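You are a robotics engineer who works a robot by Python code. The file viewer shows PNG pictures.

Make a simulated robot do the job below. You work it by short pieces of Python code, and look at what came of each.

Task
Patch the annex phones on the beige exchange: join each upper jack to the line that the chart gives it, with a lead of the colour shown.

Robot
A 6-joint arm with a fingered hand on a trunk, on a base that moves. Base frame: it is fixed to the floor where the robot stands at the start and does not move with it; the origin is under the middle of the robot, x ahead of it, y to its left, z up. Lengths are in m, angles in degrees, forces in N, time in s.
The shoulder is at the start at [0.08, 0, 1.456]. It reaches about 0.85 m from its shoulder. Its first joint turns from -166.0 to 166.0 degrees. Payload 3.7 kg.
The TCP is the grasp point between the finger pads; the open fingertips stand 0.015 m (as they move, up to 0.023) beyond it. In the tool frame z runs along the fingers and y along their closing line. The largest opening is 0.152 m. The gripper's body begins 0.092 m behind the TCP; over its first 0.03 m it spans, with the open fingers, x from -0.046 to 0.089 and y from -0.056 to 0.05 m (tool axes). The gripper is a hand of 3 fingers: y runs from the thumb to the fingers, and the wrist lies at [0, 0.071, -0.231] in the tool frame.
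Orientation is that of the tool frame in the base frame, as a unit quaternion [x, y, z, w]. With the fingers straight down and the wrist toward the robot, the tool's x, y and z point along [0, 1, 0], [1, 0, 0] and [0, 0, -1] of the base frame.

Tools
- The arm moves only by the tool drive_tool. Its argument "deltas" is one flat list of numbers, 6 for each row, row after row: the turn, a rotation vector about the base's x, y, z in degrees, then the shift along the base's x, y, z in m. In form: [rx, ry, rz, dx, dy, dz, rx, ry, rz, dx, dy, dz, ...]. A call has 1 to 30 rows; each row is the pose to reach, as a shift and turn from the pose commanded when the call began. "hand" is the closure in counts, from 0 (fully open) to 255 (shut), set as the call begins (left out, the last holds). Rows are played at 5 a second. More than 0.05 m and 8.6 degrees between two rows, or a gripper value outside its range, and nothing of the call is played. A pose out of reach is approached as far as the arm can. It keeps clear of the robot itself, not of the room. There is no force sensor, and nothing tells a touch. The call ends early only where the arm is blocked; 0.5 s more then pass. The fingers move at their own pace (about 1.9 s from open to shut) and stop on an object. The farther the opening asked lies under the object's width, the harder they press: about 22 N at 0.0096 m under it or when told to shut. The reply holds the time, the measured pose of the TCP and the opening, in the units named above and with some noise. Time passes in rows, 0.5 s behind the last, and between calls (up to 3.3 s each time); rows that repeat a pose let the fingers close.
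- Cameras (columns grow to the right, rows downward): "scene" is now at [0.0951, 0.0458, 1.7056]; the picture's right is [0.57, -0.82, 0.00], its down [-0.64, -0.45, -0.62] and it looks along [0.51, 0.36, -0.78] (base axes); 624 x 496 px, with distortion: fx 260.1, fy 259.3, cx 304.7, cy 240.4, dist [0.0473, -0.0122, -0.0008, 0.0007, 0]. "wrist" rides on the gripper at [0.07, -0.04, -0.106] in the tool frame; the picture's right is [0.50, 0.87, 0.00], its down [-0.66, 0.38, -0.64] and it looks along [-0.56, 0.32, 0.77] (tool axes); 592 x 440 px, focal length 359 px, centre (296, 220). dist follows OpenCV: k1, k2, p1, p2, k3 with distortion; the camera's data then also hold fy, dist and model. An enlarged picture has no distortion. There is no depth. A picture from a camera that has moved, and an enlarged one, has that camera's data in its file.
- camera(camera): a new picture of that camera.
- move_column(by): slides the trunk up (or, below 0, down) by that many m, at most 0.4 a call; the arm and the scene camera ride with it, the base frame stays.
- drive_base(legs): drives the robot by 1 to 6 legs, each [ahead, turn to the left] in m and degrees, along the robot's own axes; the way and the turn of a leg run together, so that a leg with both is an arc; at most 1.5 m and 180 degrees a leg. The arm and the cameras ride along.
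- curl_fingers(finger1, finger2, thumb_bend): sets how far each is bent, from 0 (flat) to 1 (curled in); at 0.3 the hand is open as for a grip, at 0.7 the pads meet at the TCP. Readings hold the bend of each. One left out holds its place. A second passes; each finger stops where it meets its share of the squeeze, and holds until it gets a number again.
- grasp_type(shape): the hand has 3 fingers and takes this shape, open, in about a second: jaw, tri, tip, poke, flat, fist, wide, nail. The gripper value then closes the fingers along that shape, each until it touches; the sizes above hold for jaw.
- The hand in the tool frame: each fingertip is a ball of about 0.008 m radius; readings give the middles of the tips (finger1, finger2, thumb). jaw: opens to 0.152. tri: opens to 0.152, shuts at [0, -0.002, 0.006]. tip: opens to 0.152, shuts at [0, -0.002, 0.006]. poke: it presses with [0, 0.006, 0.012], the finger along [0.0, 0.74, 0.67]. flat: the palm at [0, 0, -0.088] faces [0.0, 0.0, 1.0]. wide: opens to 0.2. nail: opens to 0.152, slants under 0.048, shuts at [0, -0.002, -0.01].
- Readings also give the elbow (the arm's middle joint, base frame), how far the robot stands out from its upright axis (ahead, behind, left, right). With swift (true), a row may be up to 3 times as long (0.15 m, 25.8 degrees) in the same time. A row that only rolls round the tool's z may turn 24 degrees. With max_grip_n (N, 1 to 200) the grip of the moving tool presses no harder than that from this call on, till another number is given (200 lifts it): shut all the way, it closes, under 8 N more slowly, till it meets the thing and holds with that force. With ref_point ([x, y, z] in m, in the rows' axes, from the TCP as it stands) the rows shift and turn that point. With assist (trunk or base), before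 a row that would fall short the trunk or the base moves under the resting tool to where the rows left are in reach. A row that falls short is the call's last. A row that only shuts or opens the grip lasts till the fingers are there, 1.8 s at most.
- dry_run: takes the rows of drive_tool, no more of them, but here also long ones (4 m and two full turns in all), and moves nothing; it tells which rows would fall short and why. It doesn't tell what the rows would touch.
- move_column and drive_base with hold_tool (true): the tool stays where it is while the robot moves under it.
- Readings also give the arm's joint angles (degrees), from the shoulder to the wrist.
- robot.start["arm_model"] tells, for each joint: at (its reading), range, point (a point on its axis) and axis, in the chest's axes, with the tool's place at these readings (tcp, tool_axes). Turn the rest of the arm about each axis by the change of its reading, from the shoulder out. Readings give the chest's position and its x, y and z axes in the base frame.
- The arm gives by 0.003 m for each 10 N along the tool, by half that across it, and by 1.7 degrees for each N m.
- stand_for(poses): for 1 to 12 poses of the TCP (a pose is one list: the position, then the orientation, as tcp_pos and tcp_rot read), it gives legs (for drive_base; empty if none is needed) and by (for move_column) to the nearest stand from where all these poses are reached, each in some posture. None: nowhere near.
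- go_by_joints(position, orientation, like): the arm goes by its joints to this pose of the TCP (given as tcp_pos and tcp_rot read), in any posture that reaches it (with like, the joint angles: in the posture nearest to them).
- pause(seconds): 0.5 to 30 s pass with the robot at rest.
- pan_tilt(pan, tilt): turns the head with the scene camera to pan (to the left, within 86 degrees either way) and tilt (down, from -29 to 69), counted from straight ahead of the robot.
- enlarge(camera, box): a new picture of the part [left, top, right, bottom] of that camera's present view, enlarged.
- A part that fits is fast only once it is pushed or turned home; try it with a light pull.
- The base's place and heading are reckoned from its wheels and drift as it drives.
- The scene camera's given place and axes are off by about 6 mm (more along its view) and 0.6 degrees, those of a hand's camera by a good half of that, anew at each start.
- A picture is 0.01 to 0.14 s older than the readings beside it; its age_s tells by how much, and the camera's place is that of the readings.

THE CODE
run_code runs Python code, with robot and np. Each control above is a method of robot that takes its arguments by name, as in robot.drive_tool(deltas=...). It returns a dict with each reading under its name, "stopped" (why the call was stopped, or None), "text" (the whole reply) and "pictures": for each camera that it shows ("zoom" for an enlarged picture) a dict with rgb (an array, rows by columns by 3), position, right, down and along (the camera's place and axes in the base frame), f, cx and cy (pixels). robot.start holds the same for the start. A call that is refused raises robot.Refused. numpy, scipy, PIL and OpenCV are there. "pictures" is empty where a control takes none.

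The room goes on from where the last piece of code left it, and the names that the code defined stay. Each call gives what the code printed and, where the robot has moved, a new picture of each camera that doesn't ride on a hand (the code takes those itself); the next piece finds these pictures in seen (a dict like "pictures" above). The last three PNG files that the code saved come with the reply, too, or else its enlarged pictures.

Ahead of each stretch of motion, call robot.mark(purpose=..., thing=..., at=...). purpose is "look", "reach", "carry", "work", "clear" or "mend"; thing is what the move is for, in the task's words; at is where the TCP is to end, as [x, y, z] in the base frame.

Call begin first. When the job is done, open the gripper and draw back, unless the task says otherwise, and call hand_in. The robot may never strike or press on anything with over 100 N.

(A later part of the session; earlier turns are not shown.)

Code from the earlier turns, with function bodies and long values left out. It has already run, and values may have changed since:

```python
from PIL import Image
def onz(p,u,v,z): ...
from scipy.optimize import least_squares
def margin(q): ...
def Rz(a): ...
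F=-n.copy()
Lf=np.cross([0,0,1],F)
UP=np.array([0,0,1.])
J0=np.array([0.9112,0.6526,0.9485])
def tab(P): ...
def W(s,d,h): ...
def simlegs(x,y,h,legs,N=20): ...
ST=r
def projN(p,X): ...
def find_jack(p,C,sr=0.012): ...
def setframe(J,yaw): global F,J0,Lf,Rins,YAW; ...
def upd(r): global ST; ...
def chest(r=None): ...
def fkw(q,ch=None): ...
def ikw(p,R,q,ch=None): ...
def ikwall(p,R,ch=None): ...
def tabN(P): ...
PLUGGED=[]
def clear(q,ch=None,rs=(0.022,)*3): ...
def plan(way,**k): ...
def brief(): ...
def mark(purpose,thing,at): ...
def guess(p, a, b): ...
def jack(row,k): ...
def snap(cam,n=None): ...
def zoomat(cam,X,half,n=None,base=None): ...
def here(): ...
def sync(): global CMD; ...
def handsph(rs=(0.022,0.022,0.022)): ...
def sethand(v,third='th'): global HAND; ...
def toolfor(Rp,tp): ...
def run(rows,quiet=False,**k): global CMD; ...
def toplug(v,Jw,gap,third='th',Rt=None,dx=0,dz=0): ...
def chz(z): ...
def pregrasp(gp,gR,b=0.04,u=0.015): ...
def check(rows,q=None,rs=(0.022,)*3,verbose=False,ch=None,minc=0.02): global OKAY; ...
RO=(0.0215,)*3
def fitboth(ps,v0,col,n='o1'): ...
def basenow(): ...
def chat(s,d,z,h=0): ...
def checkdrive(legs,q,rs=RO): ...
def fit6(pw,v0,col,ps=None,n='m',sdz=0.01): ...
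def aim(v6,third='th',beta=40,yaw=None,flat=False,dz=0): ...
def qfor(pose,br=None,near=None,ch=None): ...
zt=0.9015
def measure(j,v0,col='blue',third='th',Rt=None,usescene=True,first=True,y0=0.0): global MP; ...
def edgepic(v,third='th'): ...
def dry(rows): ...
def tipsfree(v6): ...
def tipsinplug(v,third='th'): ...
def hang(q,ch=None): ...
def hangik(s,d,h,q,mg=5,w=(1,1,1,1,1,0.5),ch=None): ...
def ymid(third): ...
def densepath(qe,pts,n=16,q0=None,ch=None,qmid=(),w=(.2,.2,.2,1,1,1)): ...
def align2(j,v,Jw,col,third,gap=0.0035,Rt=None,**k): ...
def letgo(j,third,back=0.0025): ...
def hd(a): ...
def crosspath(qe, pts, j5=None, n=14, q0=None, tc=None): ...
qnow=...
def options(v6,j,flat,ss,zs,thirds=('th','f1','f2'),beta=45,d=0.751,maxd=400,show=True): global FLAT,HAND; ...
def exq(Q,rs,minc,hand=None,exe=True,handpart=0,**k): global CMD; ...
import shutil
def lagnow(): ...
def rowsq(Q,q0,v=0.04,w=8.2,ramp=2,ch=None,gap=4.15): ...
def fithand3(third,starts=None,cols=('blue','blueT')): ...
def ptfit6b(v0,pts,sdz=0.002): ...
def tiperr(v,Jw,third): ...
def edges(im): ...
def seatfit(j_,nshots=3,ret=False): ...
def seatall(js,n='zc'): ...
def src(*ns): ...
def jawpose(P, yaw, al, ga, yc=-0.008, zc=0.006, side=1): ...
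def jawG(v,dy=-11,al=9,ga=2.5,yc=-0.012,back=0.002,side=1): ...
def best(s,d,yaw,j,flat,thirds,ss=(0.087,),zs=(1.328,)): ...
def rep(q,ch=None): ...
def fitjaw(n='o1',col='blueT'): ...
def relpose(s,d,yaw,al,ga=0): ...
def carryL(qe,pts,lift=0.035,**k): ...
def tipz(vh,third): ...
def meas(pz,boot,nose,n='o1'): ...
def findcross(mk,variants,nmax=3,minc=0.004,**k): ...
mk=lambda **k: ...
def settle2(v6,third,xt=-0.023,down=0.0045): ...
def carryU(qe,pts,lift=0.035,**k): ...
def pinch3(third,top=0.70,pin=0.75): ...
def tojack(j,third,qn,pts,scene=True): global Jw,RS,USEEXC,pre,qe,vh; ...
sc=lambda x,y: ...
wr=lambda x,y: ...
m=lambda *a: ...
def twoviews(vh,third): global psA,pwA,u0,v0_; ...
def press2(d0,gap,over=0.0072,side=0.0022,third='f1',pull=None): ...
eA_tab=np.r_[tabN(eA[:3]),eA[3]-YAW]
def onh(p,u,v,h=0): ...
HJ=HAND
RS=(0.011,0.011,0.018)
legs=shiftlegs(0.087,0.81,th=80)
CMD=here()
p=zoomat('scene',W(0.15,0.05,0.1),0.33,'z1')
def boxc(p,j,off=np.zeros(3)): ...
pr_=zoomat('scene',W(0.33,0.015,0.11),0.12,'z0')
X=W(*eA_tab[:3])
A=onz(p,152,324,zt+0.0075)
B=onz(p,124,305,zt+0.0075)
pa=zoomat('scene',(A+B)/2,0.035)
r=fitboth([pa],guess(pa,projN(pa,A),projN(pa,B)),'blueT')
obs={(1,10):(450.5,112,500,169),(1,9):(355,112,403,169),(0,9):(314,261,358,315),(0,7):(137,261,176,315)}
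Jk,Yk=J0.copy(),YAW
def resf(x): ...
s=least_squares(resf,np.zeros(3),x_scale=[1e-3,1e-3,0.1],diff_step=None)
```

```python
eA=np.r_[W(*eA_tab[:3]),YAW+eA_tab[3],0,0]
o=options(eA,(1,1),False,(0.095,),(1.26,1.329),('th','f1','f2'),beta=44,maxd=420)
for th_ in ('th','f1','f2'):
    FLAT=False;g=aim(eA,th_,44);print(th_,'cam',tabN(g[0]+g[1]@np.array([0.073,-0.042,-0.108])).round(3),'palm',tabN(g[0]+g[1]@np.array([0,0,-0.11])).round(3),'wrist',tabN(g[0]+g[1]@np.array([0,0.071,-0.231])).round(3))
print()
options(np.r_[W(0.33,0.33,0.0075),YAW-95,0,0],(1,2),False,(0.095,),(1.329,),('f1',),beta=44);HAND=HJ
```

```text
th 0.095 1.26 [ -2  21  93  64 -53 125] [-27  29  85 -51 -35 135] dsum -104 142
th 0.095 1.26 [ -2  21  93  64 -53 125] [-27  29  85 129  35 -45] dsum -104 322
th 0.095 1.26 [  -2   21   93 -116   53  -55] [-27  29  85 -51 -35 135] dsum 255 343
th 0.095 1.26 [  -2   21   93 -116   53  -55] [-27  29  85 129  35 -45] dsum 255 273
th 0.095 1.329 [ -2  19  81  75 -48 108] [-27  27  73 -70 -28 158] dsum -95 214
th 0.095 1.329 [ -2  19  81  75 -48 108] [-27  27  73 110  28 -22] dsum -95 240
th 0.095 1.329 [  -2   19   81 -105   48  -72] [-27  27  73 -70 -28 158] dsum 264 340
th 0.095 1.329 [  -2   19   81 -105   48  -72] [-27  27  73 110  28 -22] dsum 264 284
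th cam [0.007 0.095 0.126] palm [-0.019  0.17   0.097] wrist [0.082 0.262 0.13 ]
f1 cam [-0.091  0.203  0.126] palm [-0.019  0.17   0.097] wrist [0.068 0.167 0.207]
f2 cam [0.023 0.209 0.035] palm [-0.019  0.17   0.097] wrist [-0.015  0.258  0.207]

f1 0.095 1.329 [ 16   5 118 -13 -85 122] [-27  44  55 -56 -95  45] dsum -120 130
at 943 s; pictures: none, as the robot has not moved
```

```python
sync();q0=ikw(*CMD,qnow())[0]
def relposeH(s,d,yaw):
    pe,Re=toolfor(Rz(YAW+yaw),W(s,d,0.0085)+hd(yaw)*0.01365);low=min((pe+Re@np.array(x))[2] for x in ST['fingertips']);return pe+UP*max(0,zt+0.009-low),Re
for y in (-80,-90,-100): print(y,[q.round(0) for q in ikwall(*relposeH(0.345,0.315,y)) if q[4]<0])
pE=relposeH(0.345,0.315,-88);qE=qfor(pE,-1,near=np.array([25,30,80,0,-85,160.]));rep(qE)
wq=(.1,.1,.1,2,1,1)
c1=hangik(0.0,0.265,0.10,np.array([-15,70,130,0,-100,120.]),w=wq)
c3=hangik(-0.11,0.29,0.035,np.array([-25,70,120,0,-105,125.]),w=wq)
LQ=[hangik(*P,c3+(qE-c3)*t,w=wq) for t,P in ((0.1,(-0.085,0.291,-0.015)),(0.28,(0.0,0.295,-0.09)),(0.5,(0.10,0.30,-0.195)),(0.75,(0.2,0.307,-0.315)),(0.93,(0.262,0.313,-0.41)))]+[qE]
rows2,qr2=rowsq(LQ,c3,v=0.034,ramp=3);check(rows2,q=c3,rs=RS,minc=0.0);print(max(q[2] for q in qr2))
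```

```text
sync [-1.6 -1.3 -1.5] [-0.11  0.1   0.05]
-80 [array([ 37.,  27.,  93.,  33., -87., 140.])]
-90 [array([ 36.,  25.,  96.,  26., -83., 149.])]
-100 [array([ 34.,  24.,  98.,  18., -81., 159.])]
[ 36  26  96  27 -84 147] tcp [0.344 0.323 0.016] hang [ 0.28  0.32 -0.45] tilt 5 yaw -88 pitch -0 elb [0.2  0.61 0.13] wr [0.35 0.41 0.24] {'table': 0.0}
q [ -18.   68.  140.   -0. -100.  120.] hang [-0.     0.265  0.1  ] plug [0.043 0.274 0.616] yaw -102 pitch -55 elbow [-0.    0.44  0.33] wrist [0.03 0.52 0.58]
q [ -30.   64.  137.   -0. -105.  125.] hang [-0.11   0.29   0.035] plug [-0.067  0.276  0.55 ] yaw -71 pitch -55 elbow [-0.06  0.47  0.31] wrist [-0.03  0.52  0.57]
q [ -26.   57.  142.    3. -106.  128.] hang [-0.085  0.291 -0.015] plug [-0.042  0.274  0.5  ] yaw -68 pitch -53 elbow [-0.03  0.47  0.27] wrist [-0.01  0.52  0.53]
q [  -1.   52.  142.   26. -110.  158.] hang [-0.     0.295 -0.09 ] plug [0.061 0.264 0.402] yaw -63 pitch -28 elbow [0.1  0.46 0.24] wrist [0.1  0.49 0.51]
q [   6.   39.  142.   18. -110.  146.] hang [ 0.1    0.3   -0.195] plug [0.161 0.275 0.302] yaw -67 pitch -33 elbow [0.13 0.51 0.18] wrist [0.13 0.48 0.44]
q [ 21.  20. 134.  20. -90. 142.] hang [ 0.2    0.307 -0.315] plug [0.268 0.293 0.175] yaw -78 pitch -26 elbow [0.15 0.61 0.12] wrist [0.21 0.47 0.34]
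q [ 32.  23. 110.  25. -86. 146.] hang [ 0.262  0.313 -0.41 ] plug [0.339 0.305 0.06 ] yaw -84 pitch -9 elbow [0.19 0.61 0.12] wrist [0.31 0.43 0.27]
OK [] rows 24 ikerr 0.0000 margin 5 (5, 2) maxstep 9 q_end [ 36.  26.  96.  27. -84. 147.] {'table': (0.0, 'tip', 23)}
141.99999999999997
at 947 s; pictures: none, as the robot has not moved
```

```python
pE=relposeH(0.345,0.305,-95);qE=qfor(pE,-1,near=np.array([25,30,80,0,-85,160.]));rep(qE)
c1=hangik(0.0,0.245,0.105,np.array([-15,70,130,0,-103,120.]),w=wq)
c3=hangik(-0.11,0.27,0.035,np.array([-25,70,120,0,-108,125.]),w=wq)
LQ=[]
for t,j6,P in ((0.1,-109,(-0.085,0.268,-0.015)),(0.28,-110,(0.0,0.262,-0.09)),(0.5,-108,(0.10,0.268,-0.195)),(0.75,-97,(0.2,0.285,-0.315)),(0.93,-87,(0.262,0.297,-0.41))):
    qq=c3+(qE-c3)*t;qq[4]=j6;LQ.append(hangik(*P,qq,w=wq))
LQ.append(qE)
rows2,qr2=rowsq(LQ,c3,v=0.034,ramp=3);check(rows2,q=c3,rs=RS,minc=0.0);assert OKAY
mark('carry','blue lead for 402 and L1',pE[0]);exq([c1,c3],RS,0.03,v=0.035,ramp=6.75)
ps_=zoomat('scene',W(-0.05,0.25,0.15),0.3,'z1');pw=snap('wrist','z0')
```

```text
[ 34  26  95  22 -81 155] tcp [0.343 0.312 0.016] hang [ 0.28  0.3  -0.45] tilt 5 yaw -95 pitch -0 elb [0.2  0.6  0.13] wr [0.34 0.4  0.24] {'table': 0.0}
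q [ -17.   73.  131.    0. -103.  120.] hang [0.    0.245 0.105] plug [0.041 0.247 0.623] yaw -93 pitch -58 elbow [0.   0.43 0.36] wrist [0.02 0.5  0.61]
q [ -29.   69.  127.   -0. -108.  125.] hang [-0.11   0.27   0.035] plug [-0.071  0.248  0.551] yaw -61 pitch -55 elbow [-0.06  0.46  0.34] wrist [-0.04  0.49  0.6 ]
q [ -25.   63.  131.    2. -109.  128.] hang [-0.085  0.268 -0.015] plug [-0.045  0.243  0.499] yaw -59 pitch -53 elbow [-0.03  0.46  0.3 ] wrist [-0.02  0.48  0.56]
q [ -13.   53.  136.    6. -110.  133.] hang [-0.     0.262 -0.09 ] plug [0.047 0.237 0.42 ] yaw -61 pitch -47 elbow [0.04 0.46 0.25] wrist [0.04 0.47 0.51]
q [   2.   42.  133.   11. -108.  140.] hang [ 0.1    0.268 -0.195] plug [0.157 0.241 0.305] yaw -65 pitch -36 elbow [0.11 0.5  0.2 ] wrist [0.11 0.44 0.45]
q [ 19.  30. 122.  16. -97. 147.] hang [ 0.2    0.285 -0.315] plug [0.271 0.269 0.169] yaw -77 pitch -20 elbow [0.17 0.56 0.15] wrist [0.22 0.42 0.36]
q [ 30.  27. 104.  20. -87. 152.] hang [ 0.262  0.297 -0.41 ] plug [0.34  0.296 0.057] yaw -89 pitch -6 elbow [0.19 0.59 0.14] wrist [0.31 0.4  0.28]
OK [] rows 24 ikerr 0.0000 margin 5 (6, 4) maxstep 5 q_end [ 34.  26.  95.  22. -81. 155.] {'table': (0.0, 'tip', 23)}
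OK [] rows 14 ikerr 0.0000 margin 7 (13, 4) maxstep 3 q_end [ -29.   69.  127.   -0. -108.  125.] {}
parts [14]
t 950.0 stop None tcp(s,d,h) [-71.8 263.8 539.6] err(s,d,h) [1.8 1.8 0.6] rot err [ 0.23  0.01 -0.11] q [ -28.4   69.6  127.9    0.4 -108.8  125.3] chest z 1.3282 w 0.0105 r [11.2 11.1 17. ] bend [0.68, 0.68, 0.66]
sync [1.7 1.8 2.5] [ 0.26 -0.09 -0.1 ]
at 950 s; pictures: scene, z1.png, z0.png
```

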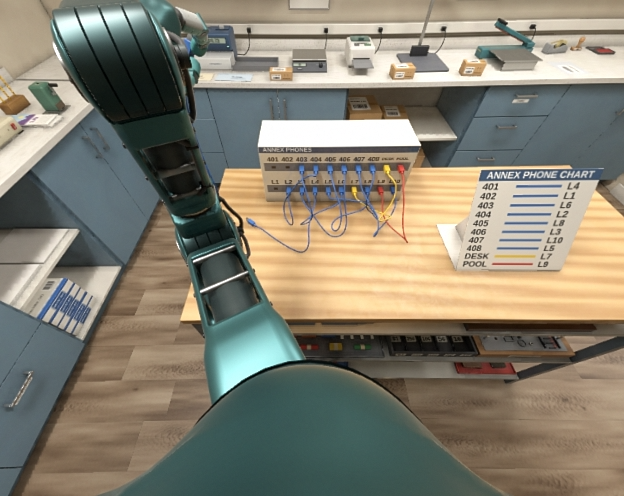

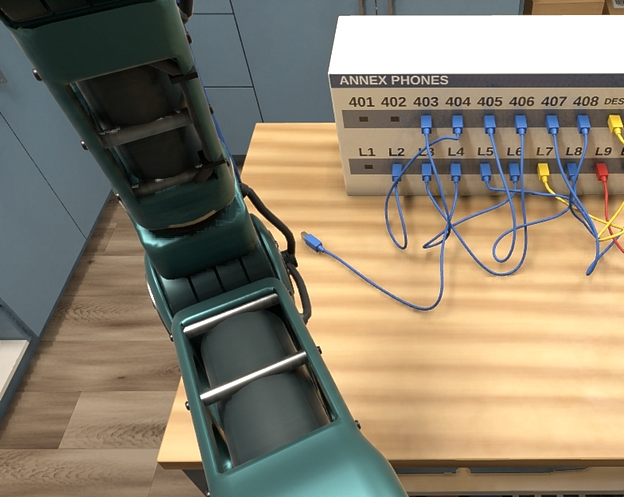

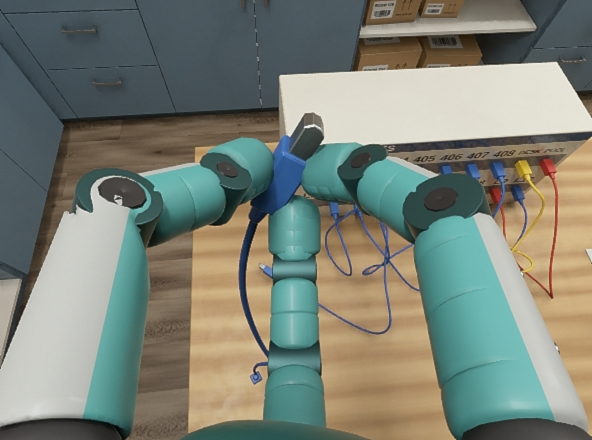

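```python
print(tabN(onz(pw,256,377,zt+0.06)));pw2=snap('wrist','o1')
exq(LQ,RS,0.0,v=0.034,ramp=3)
pz=zoomat('scene',W(0.08,0.22,0.0),0.32,'z1');snap('wrist','z0');print(lagnow(),tabN(onz(pz,0,0,zt)))
```

```text
[-0.1162  0.2897  0.06  ]
OK [] rows 24 ikerr 0.0000 margin 5 (6, 4) maxstep 5 q_end [ 34.  26.  95.  22. -81. 155.] {'table': (0.001, 'tip', 23)}
parts [24]
t 959.2 stop None tcp(s,d,h) [339.4 311.8  16.6] err(s,d,h) [-3.7 -0.8  0.5] rot err [-0.25 -0.07  0.24] q [ 33.7  25.7  95.4  21.5 -80.8 154.5] chest z 1.3278 w 0.0104 r [12.2 12.5 17. ] bend [0.68, 0.68, 0.66]
sync [-2.6  0.2  0.1] [-0.12 -0.02  0.17]
[ 0.1 -0.1 -0. ] [-0.4951 -0.3451  0.    ]
at 959 s; pictures: scene, o1.png, z1.png, z0.png
```

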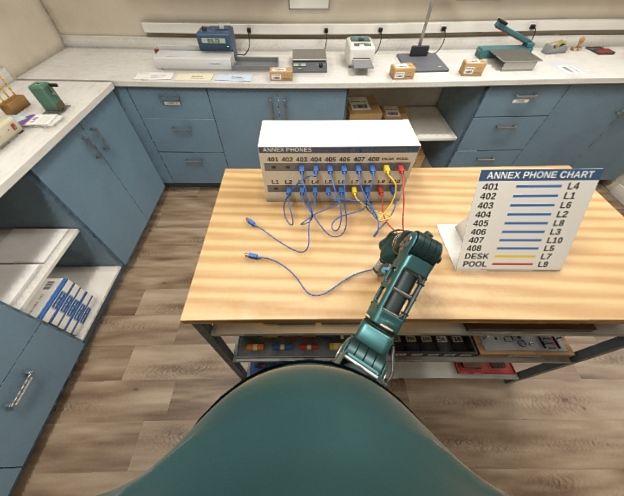

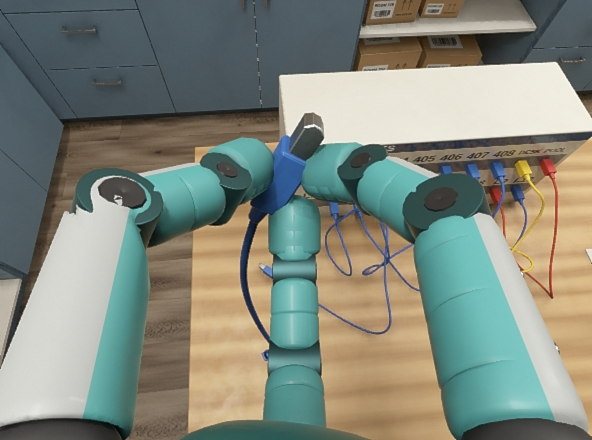

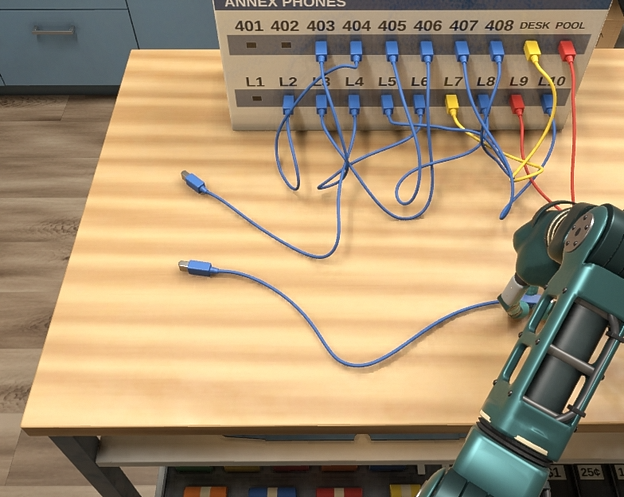

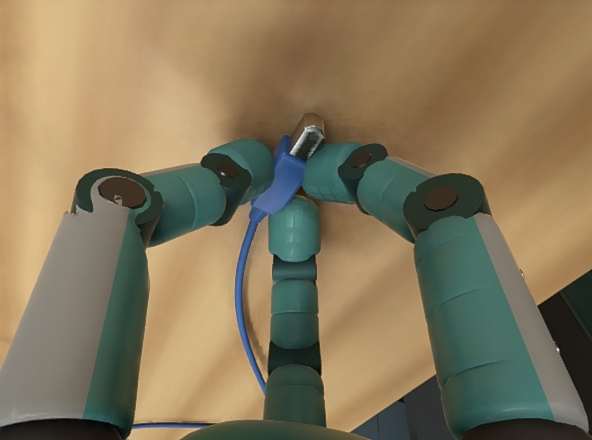

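```python
print(PLUGGED)
def relocate2(sr=0.008):
    global YAW
    p=zoomat('scene',jack(0,1)+UP*0.045-Lf*0.02,0.075);D=[]
    for j in ((0,1),(1,1),(1,2)):
        if j in PLUGGED: continue
        X,sc=find_jack(p,jack(*j),sr);print(j,round(sc,2),((X-jack(*j))@np.c_[-Lf,-F,UP]*1000).round(1))
        if sc>0.8: D.append(onz(p,*projN(p,X),jack(*j)[2])-jack(*j))
    d=np.mean(D,0);print('shift',(d@np.c_[-Lf,-F]*1000).round(1));setframe(J0+d,YAW);print('stand',tab(chest()[0]),basenow()[2]-YAW)
relocate2()
eH,fH=meas(pz,(216,270),(180,265),'o1')
for v_,fl in ((eH,False),(fH,True)): options(v_,(0,1),fl,(0.095,),(1.329,),('th',) if not fl else ('th','f1','f2'),beta=45.5,maxd=260)
HAND=HJ
```

```text
[(0, 10), (0, 9), (1, 10), (0, 8), (0, 7), (1, 9), (0, 6), (0, 5), (1, 8), (1, 7), (0, 4), (0, 3), (1, 6), (1, 5), (0, 2), (1, 4), (1, 3)]
(0, 1) 0.95 [-0.1 -0.   0.1]
(1, 1) 0.94 [-0.1 -0.  -0. ]
(1, 2) 0.94 [-0.1  0.   0.1]
shift [-0.1 -0.1]
stand [0.0947 0.8301 0.4263] -0.9725511677805017
edge [-59.9 254.5] yaw 76.1 rms 0.252
flat [-60.9 253.6] yaw 76.9 rms 0.407
th 0.095 1.329 [  9  13  92  84 -87 105] [-13  22  87 146  24  32] dsum -10 246
f2 0.095 1.329 [  -6    9  114    7  -84 -116] [-18  40  72 -40 -97 -37] dsum 31 138
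at 959 s; pictures: o1.png
```

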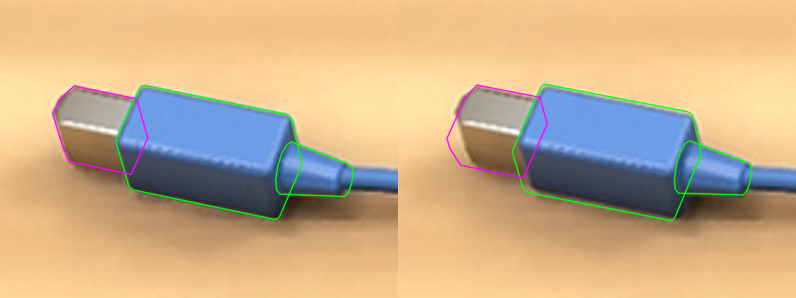

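```python
FLAT=False;vv=np.array([0,ymid('th'),0.001,-2,0,0]);ia=toplug(vv,jack(0,1),0.012,'th');ib=toplug(vv,jack(0,1),-0.021,'th');HAND=HJ
for s_,d_,h_,z_ in ((0.095,0.751,-1,1.329),(0.095,0.742,-1,1.329),(0.092,0.742,4,1.329),(0.088,0.742,9,1.329),(0.095,0.742,-1,1.31),(0.088,0.742,9,1.31)):
    ch=chat(s_,d_,z_,h_);o=[]
    for po in (ia,ib):
        q,e=ikw(*po,np.array([-26,30,49,69,29,24.]),ch);o.append((q.round(0).astype(int).tolist(),round(e,4),clear(q,ch,(0.014,0.014,0.004))['table']))
    print(s_,d_,h_,z_,o)
```

```text
0.095 0.751 -1 1.329 [([-28, 32, 44, 67, 32, 26], np.float64(0.0), (0.009, 'fing')), ([-27, 47, 15, 47, 38, 50], np.float64(0.004), (0.01, 'fing'))]
0.095 0.742 -1 1.329 [([-29, 30, 48, 71, 32, 23], np.float64(0.0), (0.009, 'fing')), ([-27, 41, 27, 55, 35, 41], np.float64(0.0), (0.009, 'fing'))]
0.092 0.742 4 1.329 [([-23, 29, 50, 71, 31, 22], np.float64(0.0), (0.009, 'fing')), ([-21, 39, 32, 57, 33, 38], np.float64(0.0), (0.009, 'fing'))]
0.088 0.742 9 1.329 [([-16, 28, 52, 72, 29, 21], np.float64(0.0), (0.009, 'fing')), ([-15, 37, 35, 57, 31, 37], np.float64(0.0), (0.009, 'fing'))]
0.095 0.742 -1 1.31 [([-29, 29, 55, 79, 30, 12], np.float64(0.0), (0.009, 'fing')), ([-27, 37, 40, 67, 31, 27], np.float64(0.0), (0.009, 'fing'))]
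0.088 0.742 9 1.31 [([-16, 27, 59, 81, 28, 10], np.float64(0.0), (0.009, 'fing')), ([-15, 34, 45, 68, 28, 24], np.float64(0.0), (0.009, 'fing'))]
at 959 s; pictures: none, as the robot has not moved
```

```python
leg=[[0.085,7.0]];x,y,h=simlegs(*basenow(),leg)[-1];chN=(np.array([x,y,chest()[0][2]]),Rz(h));print(tab([x,y,0]),h-YAW)
FLAT=False;g=aim(eH,'th',45.5);qg=qfor(g,-1,near=np.array([9,13,92,84,-87,105.]),ch=chN);pr=pregrasp(*g,b=0.045,u=0.03);qp,e=ikw(*pr,qg,chN);print(qg.round(0),qp.round(0),clear(qg,chN,RO));rep(qp)
q0=ikw(*CMD,qnow())[0];qa=ikw(CMD[0]+UP*0.012,CMD[1],q0)[0];qb=ikw(CMD[0]+UP*0.04,CMD[1],qa)[0]
Q=[qa,qb]+densepath(qp,[(0.25,0.32,0.12),(0.1,0.33,0.125)],n=12,q0=qb)
rows,qr=rowsq(Q,q0,v=0.04,ramp=2.5);rows=[CMD]+rows;check(rows,rs=RO,minc=0.0);print(max(q[2] for q in qr));checkdrive(leg,qp);assert OKAY and dry(rows)
mark('clear','blue lead for 402 and L1',rows[-1][0]);run(rows,hand=205);sync()
mark('reach','plug for L1',g[0]);upd(robot.drive_base(legs=leg));CMD=here();brief();relocate2()
pz=zoomat('scene',W(0.12,0.22,0.0),0.32,'z1')
```

```text
[ 0.091   0.7453 -0.9015] 6.027448832219491
[ 17.  12.  94.  84. -89. 106.] [ 22.  14. 104.  86. -94. 118.] {'table': (-0.0, 'tip'), 'exch': (0.18, 'cam'), 'chart': (0.365, 'wrist'), 'plugs': (0.153, 'cam')}
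[ 22  14 104  86 -94 118] tcp [0.04  0.338 0.083] hang [ 0.01  0.39 -0.38] tilt 44 yaw -22 pitch -0 elb [0.14 0.64 0.1 ] wr [0.24 0.41 0.2 ] {}
OK [] rows 16 ikerr 0.0000 margin 15 (2, 5) maxstep 8 q_end [ 22.  14. 104.  86. -94. 118.] {'table': (0.0, 'tip', 0)}
127.13340296062836
[[0.085, 7.0]] {'table': (0.062, 'tip'), 'exch': (0.188, 'cam'), 'chart': (0.328, 'wrist'), 'plugs': (0.157, 'cam')}
t 963.8 stop None tcp(s,d,h) [ 40.7 336.8  81.7] err(s,d,h) [ 0.7 -1.2 -1. ] rot err [-0.14 -0.1   0.12] q [ 22.1  14.5 103.3  86.2 -94.7 117.4] chest z 1.3278 w 0.0296 r [22.8 24.2 23.4] bend [0.62, 0.62, 0.62]
sync [ 0.1 -2.2 -2. ] [-0.1  -0.03  0.08]
t 965.5 stop None tcp(s,d,h) [-21.4 264.3  81.1] err(s,d,h) [0.1 1.1 0.3] rot err [ 0.01 -0.04 -0.02] q [ 22.1  14.4 103.4  86.1 -94.6 117.5] chest z 1.3282 w 0.0296 r [22.8 24.2 23.4] bend [0.62, 0.62, 0.62]
(0, 1) 0.94 [ 0.5 -0.   1.6]
(1, 1) 0.94 [0.6 0.  1.4]
(1, 2) 0.93 [0.5 0.  1.5]
shift [ 0.3 -1.7]
stand [0.0915 0.7478 0.4267] 5.979795786865724
at 966 s; pictures: scene, z1.png
```

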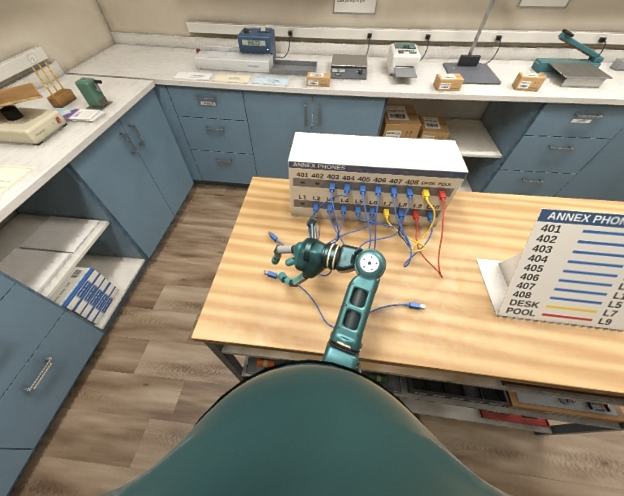

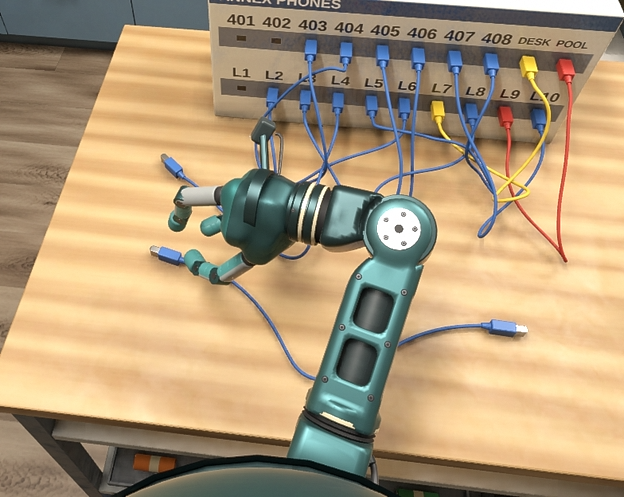

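```python
TH='th';FLAT=False;USEEXC=False
eH,fH=meas(pz,(188,261),(151,250),'o2')
pw=zoomat('wrist',eH[:3],0.035);v=fit6(pw,eH,'blueT',n='o1',sdz=0.0005);print(tabN(v[:3])-tabN(eH[:3]))
v6=eH.copy();v6[:2]=(eH[:2]+v[:2])/2 if np.linalg.norm(v[:2]-eH[:2])<0.005 else eH[:2]
gp,gR=aim(v6,'th',45.5);rows=plan([(gp+UP*0.02-gR[:,2]*0.012,gR),(gp,gR)],v=0.016,ramp=2);check(rows,rs=RO,minc=-0.003);assert OKAY and dry(rows)
run(rows,hand=211);pw=zoomat('wrist',v6[:3],0.032);v=fit6(pw,v6,'blueT',sdz=0.002);tipsfree(v);print(lagnow())
```

```text
edge [-60.2 254.5] yaw 76.0 rms 0.231
flat [-61.  253.9] yaw 77.4 rms 0.432
centre [-61.6 252.    7.6] yaw 76.2 pitch 0.4 roll -1.1 rms 0.185
lowest body, nose mm -0.1 1.6
[-0.0015 -0.0025  0.0001]
OK [] rows 7 ikerr 0.0000 margin 21 (0, 4) maxstep 3 q_end [ 17.  12.  93.  84. -88. 105.] {'table': (-0.0, 'tip', 6)}
t 967.3 stop None tcp(s,d,h) [-54.3 253.1  22.1] err(s,d,h) [ 0.7 -1.7  1.6] rot err [-0.15 -0.01  0.23] q [ 16.6  12.5  92.7  83.8 -88.5 105.4] chest z 1.3296 w 0.0263 r [21.1 21.9 21.4] bend [0.63, 0.63, 0.63]
centre [-63.1 251.4   7.4] yaw 76.0 pitch 0.3 roll 0.2 rms 0.197
lowest body, nose mm -0.2 1.5
tips [[-24.0, -17.5, 1.9], [-24.0, 19.6, 1.7], [-0.8, 0.7, 24.2]] h [np.float64(9.3), np.float64(9.3), np.float64(31.5)]
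[-1.9 -1.2  0.2]
at 967 s; pictures: scene, o2.png, o1.png, m.png
```

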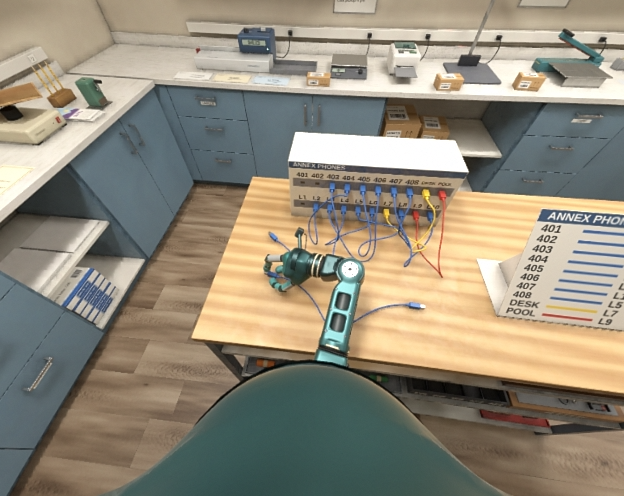

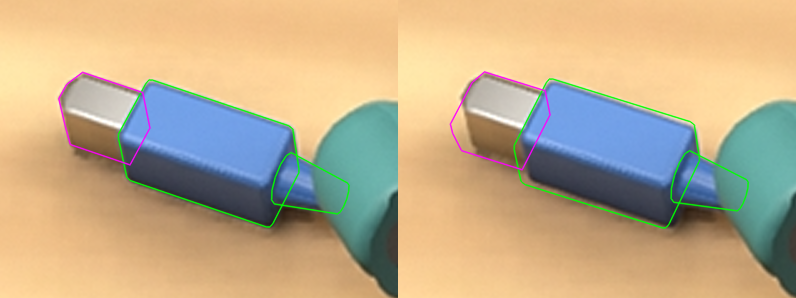

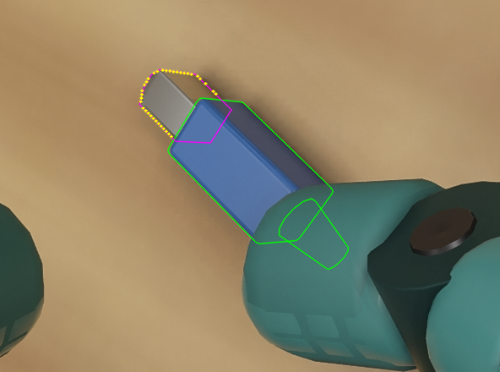

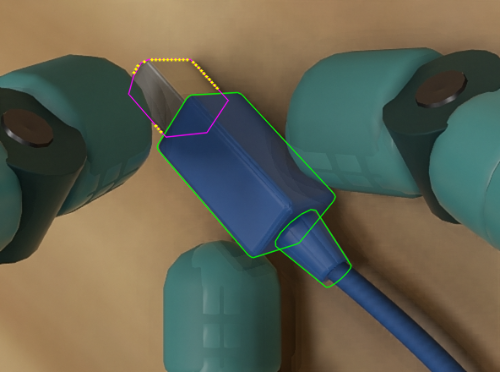

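```python
v[4]=0;settle2(v,'th',xt=-0.0232,down=0.0035)
T=here();print('tips h',[round(float((T[0]+T[1]@np.array(x))[2]-zt)*1000,1) for x in ST['fingertips']],lagnow())
vh=fithand3('th');shutil.copy('o1.png','o2.png');tz=tipz(vh,'th')[:2];eA=np.r_[W(*eA_tab[:3]),YAW+eA_tab[3],0,0]
def overA(q):
    p_,R_,_=fkw(q);RA=Rz(eA[3]);return min(np.linalg.norm(np.maximum(np.abs(RA.T@(p_+R_@np.array(x[0])-eA[:3]))-np.array([0.02,0.00625,0.0075]),0))-x[1] for x in handsph(RS))
if tz[:,2].max()<4.9 and tz[:,0].max()<-17 and tz[:,0].min()>-25.5 and ST['fingertips'][2][2]<0.003:
    vh[3]=(vh[3]-2)/2;sethand(vh,'th');RS=tuple(np.hypot(*x[:2]) for x in ST['fingertips']);pre=toplug(vh,jack(0,1)+UP*0.0015,0.01,'th');qe,e=ikw(*pre,np.array([-21,29,50,71,31,22.]));print(qe.round(0),e)
    mk=lambda **k:carryL(qe,[(-0.05,0.21,0.11),(-0.035,0.13,0.115)],**k)
    good=findcross(mk,[dict(j5=j) for j in (75,80,85,90,95,100,105)],v=0.035)
    if good:
        var,Q,rows,qr=good[len(good)//2];print(var,'over A1',[round(overA(q),3) for q in qr[-6:]])
        mark('carry','plug to jack L1',pre[0]);run(rows);sync()
        USEEXC=True;v1=fithand3('th',[vh,vh+np.array([0,0,-0.001,2,0,0])],('blue',));shutil.copy('o1.png','o3.png');vh,Jw,T=measure((0,1),v1,'blue','th',usescene=True,first=False);tipsinplug(vh,'th')
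```

```text
settle [ 0.8 -1.  -4.8]
tips [[-20.5, -13.5, -0.7], [-21.2, 14.3, 0.1], [-5.4, 1.0, 17.3]] h [np.float64(6.7), np.float64(7.5), np.float64(24.7)]
t 970.3 stop None tcp(s,d,h) [-55.2 252.   17.7] err(s,d,h) [ 0.4 -1.5  1.9] rot err [-0.01 -0.08  0.08] q [ 16.5  12.5  91.8  83.8 -88.2 104.5] chest z 1.3296 w 0.0194 r [14.1 13.4  5.6] bend [0.68, 0.69, 0.67]
[[0.0123, 0.0069, 0.0043], [-0.0114, 0.007, 0.0042], [0.0, -0.0056, -0.0008]]
tips h [8.8, 8.8, 21.2] [-2.1 -0.4  0.9]
in hand [-0.2 -0.4  3.9] [-2.2 -1.4 -0.1] rms 0.22
tips in plug frame [[-21.2, -11.9, 1.2], [-21.9, 11.8, 1.2], [-16.9, 0.5, 13.9]]
[-19.  29.  51.  75.  29.  18.] 1.5063668175119568e-06
{'j5': 75} 21 21 True True
{'j5': 80} 21 21 True True
{'j5': 85} 22 22 True True
{'j5': 90} 22 22 True True
{'j5': 95} 22 22 True True
{'j5': 100} 22 22 True True
{'j5': 105} 22 22 True True
{'j5': 90} over A1 [np.float64(0.037), np.float64(0.034), np.float64(0.026), np.float64(0.011), np.float64(0.001), np.float64(0.0)]
t 975.2 stop None tcp(s,d,h) [-8.1 42.9 63.4] err(s,d,h) [ 1.1 -0.5  0.1] rot err [-0.23  0.08  0.07] q [-19.4  29.3  51.1  75.   28.4  17.7] chest z 1.3296 w 0.019 r [13.9 12.2  7.1] bend [0.69, 0.69, 0.67]
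sync [-0.3 -0.9 -1.4] [-0.02  0.04  0.08]
in hand [ 0.2 -0.5  3.4] [ 0.3 -0.6 -0.4] rms 0.29
tips in plug frame [[-23.2, -11.5, 2.4], [-22.3, 10.6, 2.1], [-16.7, 0.0, 15.5]]
grid [((0, 1), 0.5, [-2.7, 1.3])] offset(right,nearer,up) [-1.  -1.5  0.3]
inhand [ 0.8 -0.   2.7] [ 0.5 -0.6 -0.5] rms 0.30 nE [30, 28]
tip-jack (right,gap,up) [ 3.5  9.6 -1.1] rot(F,up,left) [-0.4 -2.5  0.8]
tips in plug frame [[-23.7, -12.0, 3.1], [-22.9, 10.1, 2.8], [-17.4, -0.5, 16.2]]
at 975 s; pictures: scene, o1.png, o3.png, m.png
```

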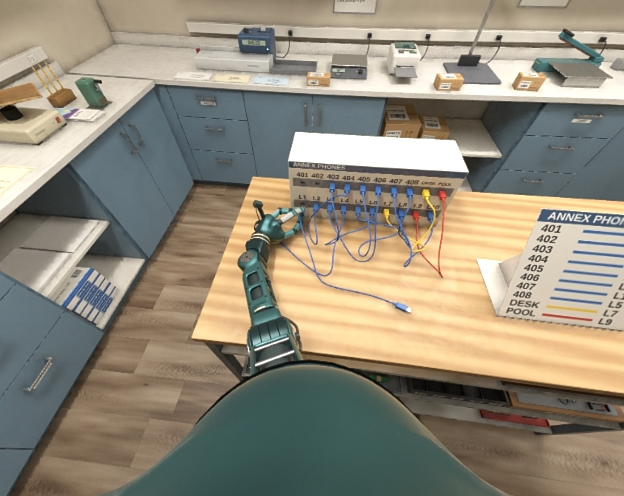

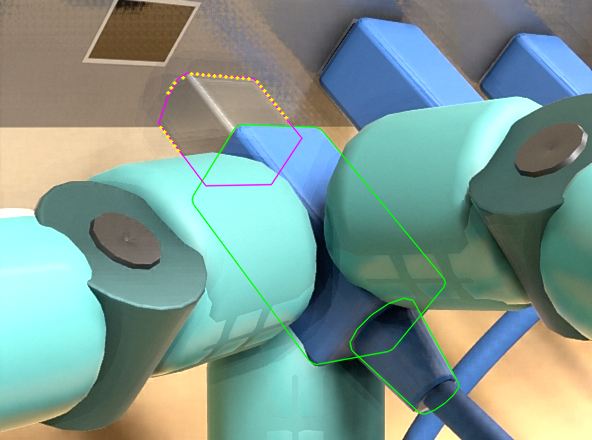

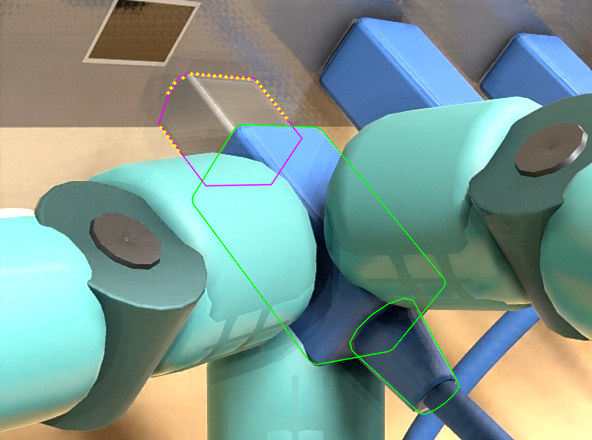

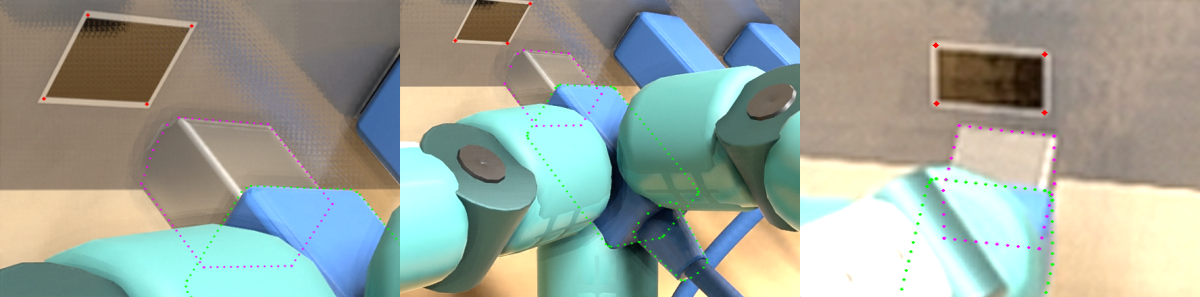

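```python
vp=vh.copy();vh,Jw,T=align2((0,1),vh,Jw,'blue','th',usescene=True);shutil.copy('m.png','o1.png');e,a=tiperr(vh,Jw,'th');print(e,a)
if abs(e[0])<2.2 and abs(e[2])<2.2 and e[1]>1 and a<2.6 and np.linalg.norm(vh[:3]-vp[:3])<0.002:
    press2(Lf*e[0]*1e-3-UP*e[2]*1e-3+F*(e[1]*1e-3-0.0015),0.0015,side=0.0012,third='th')
```

```text
OK [] rows 3 ikerr 0.0000 margin 27 (0, 4) maxstep 3 q_end [-18.  29.  50.  69.  26.  24.] {'table': (0.01, 'fing', 0), 'exch': (0.019, 'fing', 2), 'plugs': (0.03, 'tip', 0)}
sync [ 0.6  0.5 -0.4] [0.05 0.15 0.07]
grid [((0, 1), 0.34, [-1.1, 0.4])] offset(right,nearer,up) [-0.5 -0.5  0. ]
inhand [1.  0.3 2.4] [-0.4 -1.3 -1. ] rms 0.30 nE [29, 11]
tip-jack (right,gap,up) [-0.2  2.9 -0.1] rot(F,up,left) [-0.5  0.9 -0.5]
tips in plug frame [[-23.7, -12.4, 3.3], [-23.2, 9.8, 3.2], [-17.3, -0.9, 16.5]]
[-0.2133  2.8678 -0.1232] 1.1522715209049763
OK [] rows 8 ikerr 0.0000 margin 28 (7, 4) maxstep 2 q_end [-17.  35.  39.  59.  27.  35.] {'table': (0.01, 'fing', 0), 'exch': (-0.003, 'fing', 7), 'plugs': (0.03, 'tip', 5)}
t 978.4 stop None tcp(s,d,h) [-9.8 19.2 63.4] err(s,d,h) [-0.3  5.2  1.1] rot err [-0.1  -0.24 -0.29] q [-17.4  34.5  40.9  60.8  26.7  32.8] chest z 1.3277 w 0.0191 r [13.9 12.2  6.6] bend [0.69, 0.69, 0.67]
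body front (if unslipped) depth -3.7 lag [-0.8  4.   1. ] tips [[0.012, 0.0071, 0.0028], [-0.0101, 0.0068, 0.0039], [-0.0004, -0.0066, 0.0013]]
at 978 s; pictures: scene, o1.png, m.png
```

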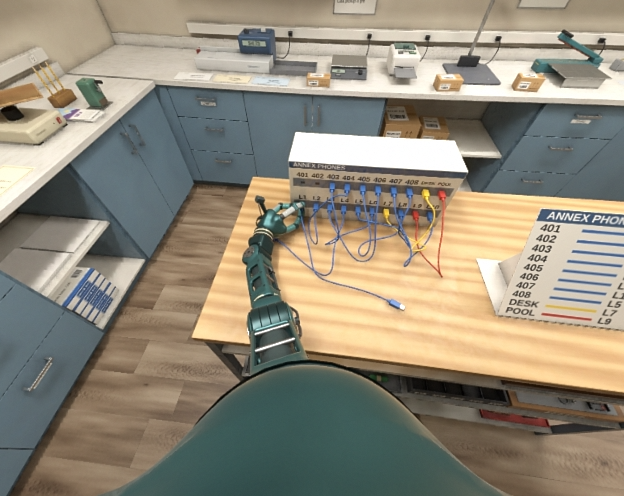

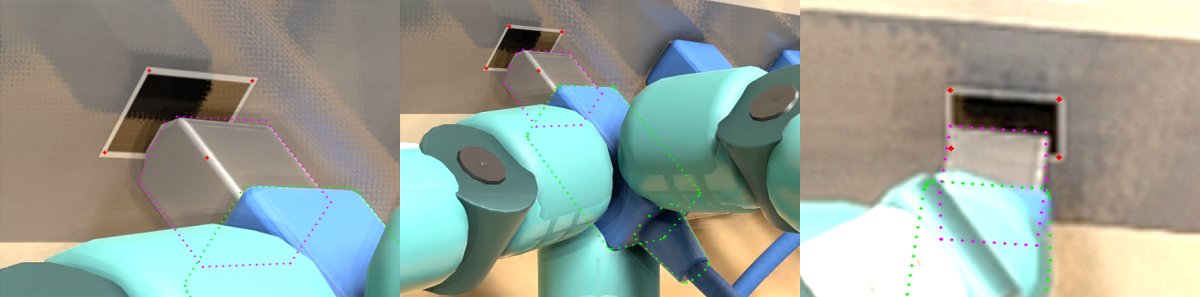

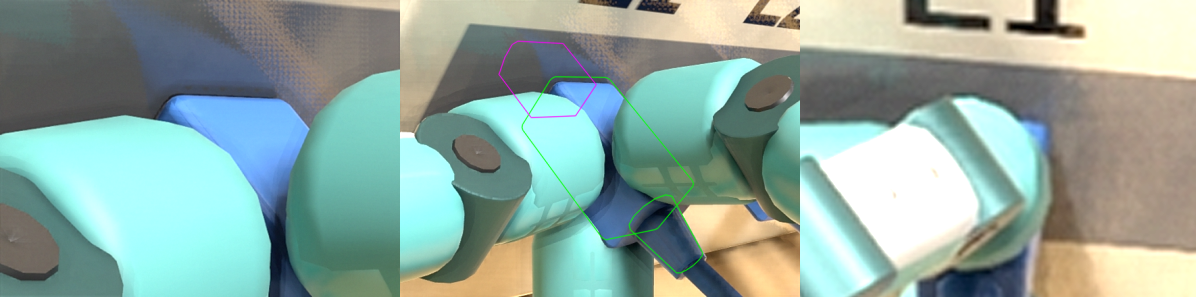

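```python
a,la=edgepic(vh,'th');run(plan([(CMD[0]-F*0.008+Lf*0.0006+UP*0.0005,CMD[1])],v=0.005,ramp=1),quiet=True);c,lc=edgepic(vh,'th');print(la,lc,ST['fingertips']);Image.fromarray(np.hstack([a,c])).save('m.png')
```

```text
[-0.8  4.   1. ] [ 0.1 -3.1  1.5] [[0.011, 0.007, 0.003], [-0.0118, 0.0072, 0.0036], [-0.0004, -0.0066, 0.0013]]
at 979 s; pictures: scene, m.png
```

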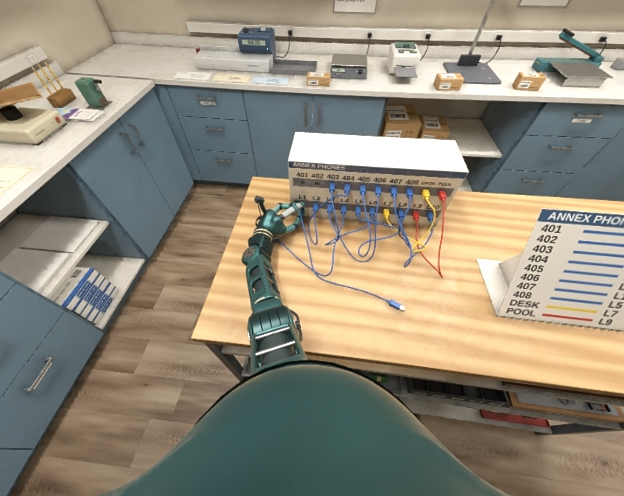

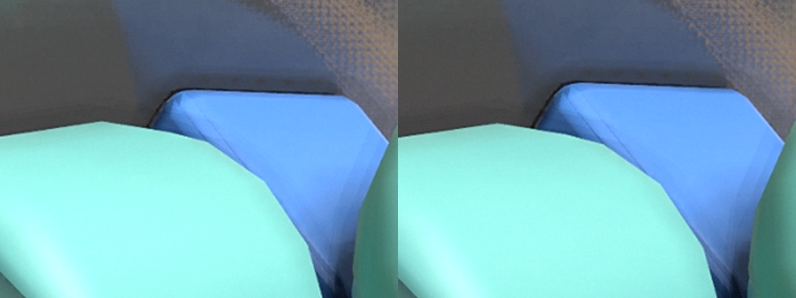

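```python
letgo((0,1),'th',back=0.0035);print(lagnow());USEEXC=False
pz=zoomat('scene',W(0.17,0.22,0.0),0.22,'z1')
```

```text
t 981.6 stop None tcp(s,d,h) [-9.9 20.2 63.4] err(s,d,h) [0.1 1.7 0.6] rot err [-0.15 -0.14 -0.19] q [-17.5  33.6  42.9  62.7  26.3  30.6] chest z 1.328 w 0.0156 r [19.6 20.5 15.4] bend [0.65, 0.65, 0.65]
[ 0.2  1.4 -0.2]
at 982 s; pictures: scene, z1.png
```

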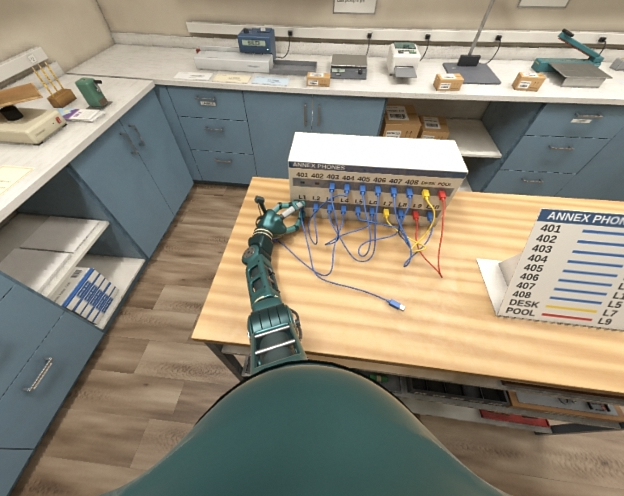

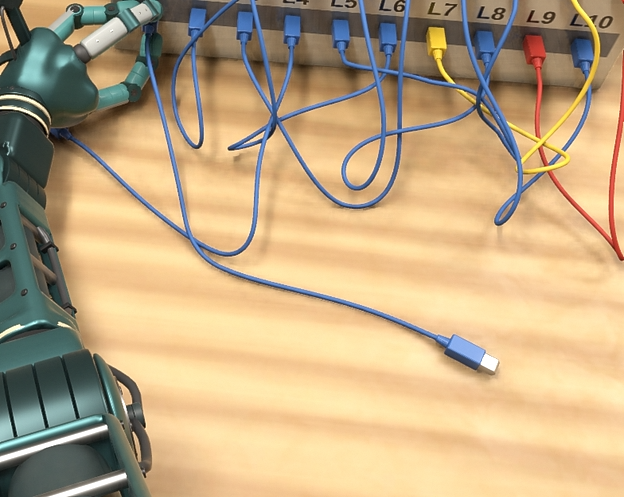

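```python
eH,fH=meas(pz,(440,340),(497,367),'o1')
def opts(v6,j,flat,thirds=('th','f1','f2'),beta=43,zs=None):
    global FLAT,HAND
    FLAT=flat
    for z_ in zs or (chest()[0][2],):
      ch=chz(z_)
      for th_ in thirds:
        g=aim(v6,th_,beta);vv=np.array([0,ymid(th_),0.001,1,0,0]);ia=toplug(vv,jack(*j),0.012,th_);ib=toplug(vv,jack(*j),-0.021,th_)
        G=[q.round(0).astype(int).tolist() for q in ikwall(*g,ch) if margin(q)>2];I=[]
        for q in ikwall(*ia,ch):
            q2,e=ikw(*ib,q,ch)
            if margin(q)>3 and e<1e-4 and margin(q2)>3: I.append((q.round(0).astype(int).tolist(),int(q2[2]),clear(q2,ch,(0.014,)*3)['plugs']))
        print(round(z_,3),th_,'grasp',G,'insert',I)
opts(eH,(1,2),False);opts(fH,(1,2),True)
```

```text
edge [289.2 306.4] yaw -115.1 rms 0.261
flat [289.6 306. ] yaw -116.2 rms 0.272
1.328 th grasp [] insert [([-13, 22, 82, -54, -23, 142], 72, (0.033, 'tip')), ([-13, 22, 82, 126, 23, -38], 72, (0.033, 'tip'))]
1.328 f1 grasp [[13, 16, 103, -30, -90, 146]] insert [([-19, 42, 59, -56, -94, 42], 42, (0.032, 'tip'))]
1.328 f2 grasp [] insert []
1.328 th grasp [] insert []
1.328 f1 grasp [[13, 17, 102, -31, -90, 147]] insert [([9, 40, 91, 36, -102, 59], 80, (0.001, 'fing'))]
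1.328 f2 grasp [] insert [([-6, 42, 88, -40, -105, -52], 77, (-0.0, 'fing'))]
at 982 s; pictures: o1.png
```

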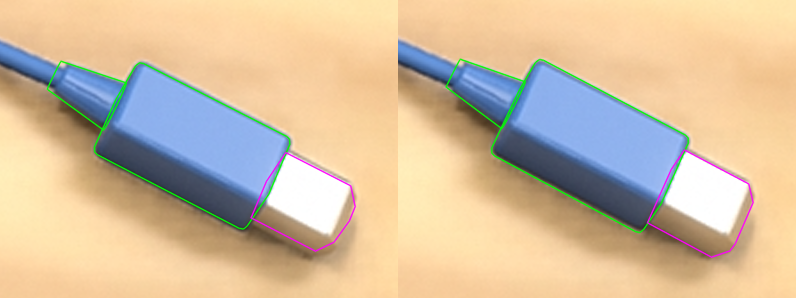

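```python
FLAT=True;g=aim(fH,'f1',43);pr=pregrasp(*g,b=0.035,u=0.014);qp,e=ikw(*pr,np.array([13,17,102,-31,-90,147.]));print(qp.round(0))
sync();q0=ikw(*CMD,qnow())[0];zb=CMD[1][:,2];RS=tuple(np.hypot(*x[:2]) for x in ST['fingertips'])
qa=ikw(CMD[0]-zb*0.015+UP*0.001,CMD[1],q0)[0];qb=ikw(CMD[0]-zb*0.038+UP*0.008,CMD[1],qa)[0]
mk=lambda **k:[qa,qb]+crosspath(qp,[(-0.02,0.105,0.15),(0.08,0.165,0.21),(0.2,0.245,0.15)],q0=qb,n=18,**k)
good=findcross(mk,[dict(j5=j,tc=0.25) for j in (40,50,60,70)],v=0.04)
var,Q,rows,qr=good[len(good)//2];print(var,max(q[2] for q in qr),min(margin(q) for q in qr),[round(overA(q),3) for q in qr[:7]])
for q in qr[::2]:
    p_,R_,ps=fkw(q);S_=np.array([tabN(p_+R_@np.array(x[0]))-np.array([0,0,x[1]]) for x in handsph(RO)]);m=(S_[:,0]>0.0)&(S_[:,1]<0.2)
    print(q.round(0),tabN(p_).round(3),'low over cords',S_[m][np.argmin(S_[m][:,2]+S_[m][:,1]*0.6)].round(3) if m.any() else None,{k:v[0] for k,v in clear(q,None,RS).items() if v[0]<0.05})
```

```text
[  9.  21. 105. -32. -97. 146.]
sync [ 0.2  1.4 -0.2] [-0.01 -0.13 -0.24]
{'j5': 40, 'tc': 0.25} 24 24 True True
{'j5': 50, 'tc': 0.25} 25 25 True True
{'j5': 60, 'tc': 0.25} 25 25 True True
{'j5': 70, 'tc': 0.25} 25 25 True True
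{'j5': 60, 'tc': 0.25} 139.04131003632835 7.958689963671645 [np.float64(-0.0), np.float64(0.006), np.float64(0.018), np.float64(0.031), np.float64(0.05), np.float64(0.079), np.float64(0.093)]
[-18.  33.  44.  64.  27.  29.] [-0.015  0.026  0.063] low over cords None {'table': 0.007, 'exch': 0.003, 'plugs': 0.002}
[-21.  25.  60.  73.  26.  21.] [-0.033  0.057  0.083] low over cords None {'table': 0.025, 'exch': 0.034, 'plugs': 0.014}
[-18.  15.  79.  61.  13.  35.] [-0.029  0.082  0.12 ] low over cords None {'table': 0.049, 'plugs': 0.043}
[-12.   7.  97.  60.  -4.  38.] [-0.016  0.108  0.154] low over cords [0.001 0.119 0.165] {}
[ -1.   1. 113.  59. -20.  42.] [0.038 0.142 0.198] low over cords [0.044 0.181 0.132] {}
[ 10.  -4. 126.  50. -37.  54.] [0.103 0.18  0.206] low over cords [0.113 0.195 0.162] {}
[ 18.  -7. 135.  36. -51.  71.] [0.163 0.219 0.178] low over cords None {}
[ 19.  -6. 139.  21. -64.  88.] [0.201 0.246 0.148] low over cords None {}
[ 16.  -1. 138.   6. -74. 104.] [0.225 0.263 0.124] low over cords None {}
[ 13.   4. 133.  -7. -82. 119.] [0.241 0.275 0.102] low over cords None {}
[ 10.  10. 125. -18. -89. 131.] [0.252 0.284 0.082] low over cords None {}
[  9.  17. 112. -28. -95. 141.] [0.259 0.29  0.066] low over cords None {'table': 0.044}
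[  9.  21. 105. -32. -97. 146.] [0.261 0.292 0.058] low over cords None {'table': 0.038}
at 982 s; pictures: scene
```

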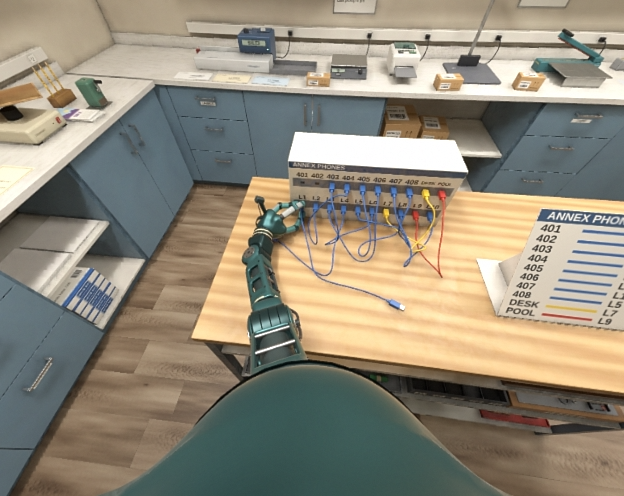

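```python
mark('reach','plug for 402',g[0]);run(rows,quiet=True);sync();TH='f1'
pw=zoomat('wrist',fH[:3],0.035,'z0');vf=fit6(pw,fH,'blueT',n='o1',sdz=0.0005);FLAT=False;ve=fit6(pw,eH,'blueT',n='o2',sdz=0.0005)
```

```text
sync [-0.8  0.4  0.8] [ 0.28 -0.23  0.01]
centre [290.4 309.5   1.5] yaw -117.2 pitch 3.9 roll -86.0 rms 0.410
lowest body, nose mm -6.0 -4.4
centre [290.5 309.6   1.5] yaw -115.4 pitch 2.6 roll 17.8 rms 0.528
lowest body, nose mm -7.8 -6.3
at 987 s; pictures: scene, z0.png, o1.png, o2.png
```

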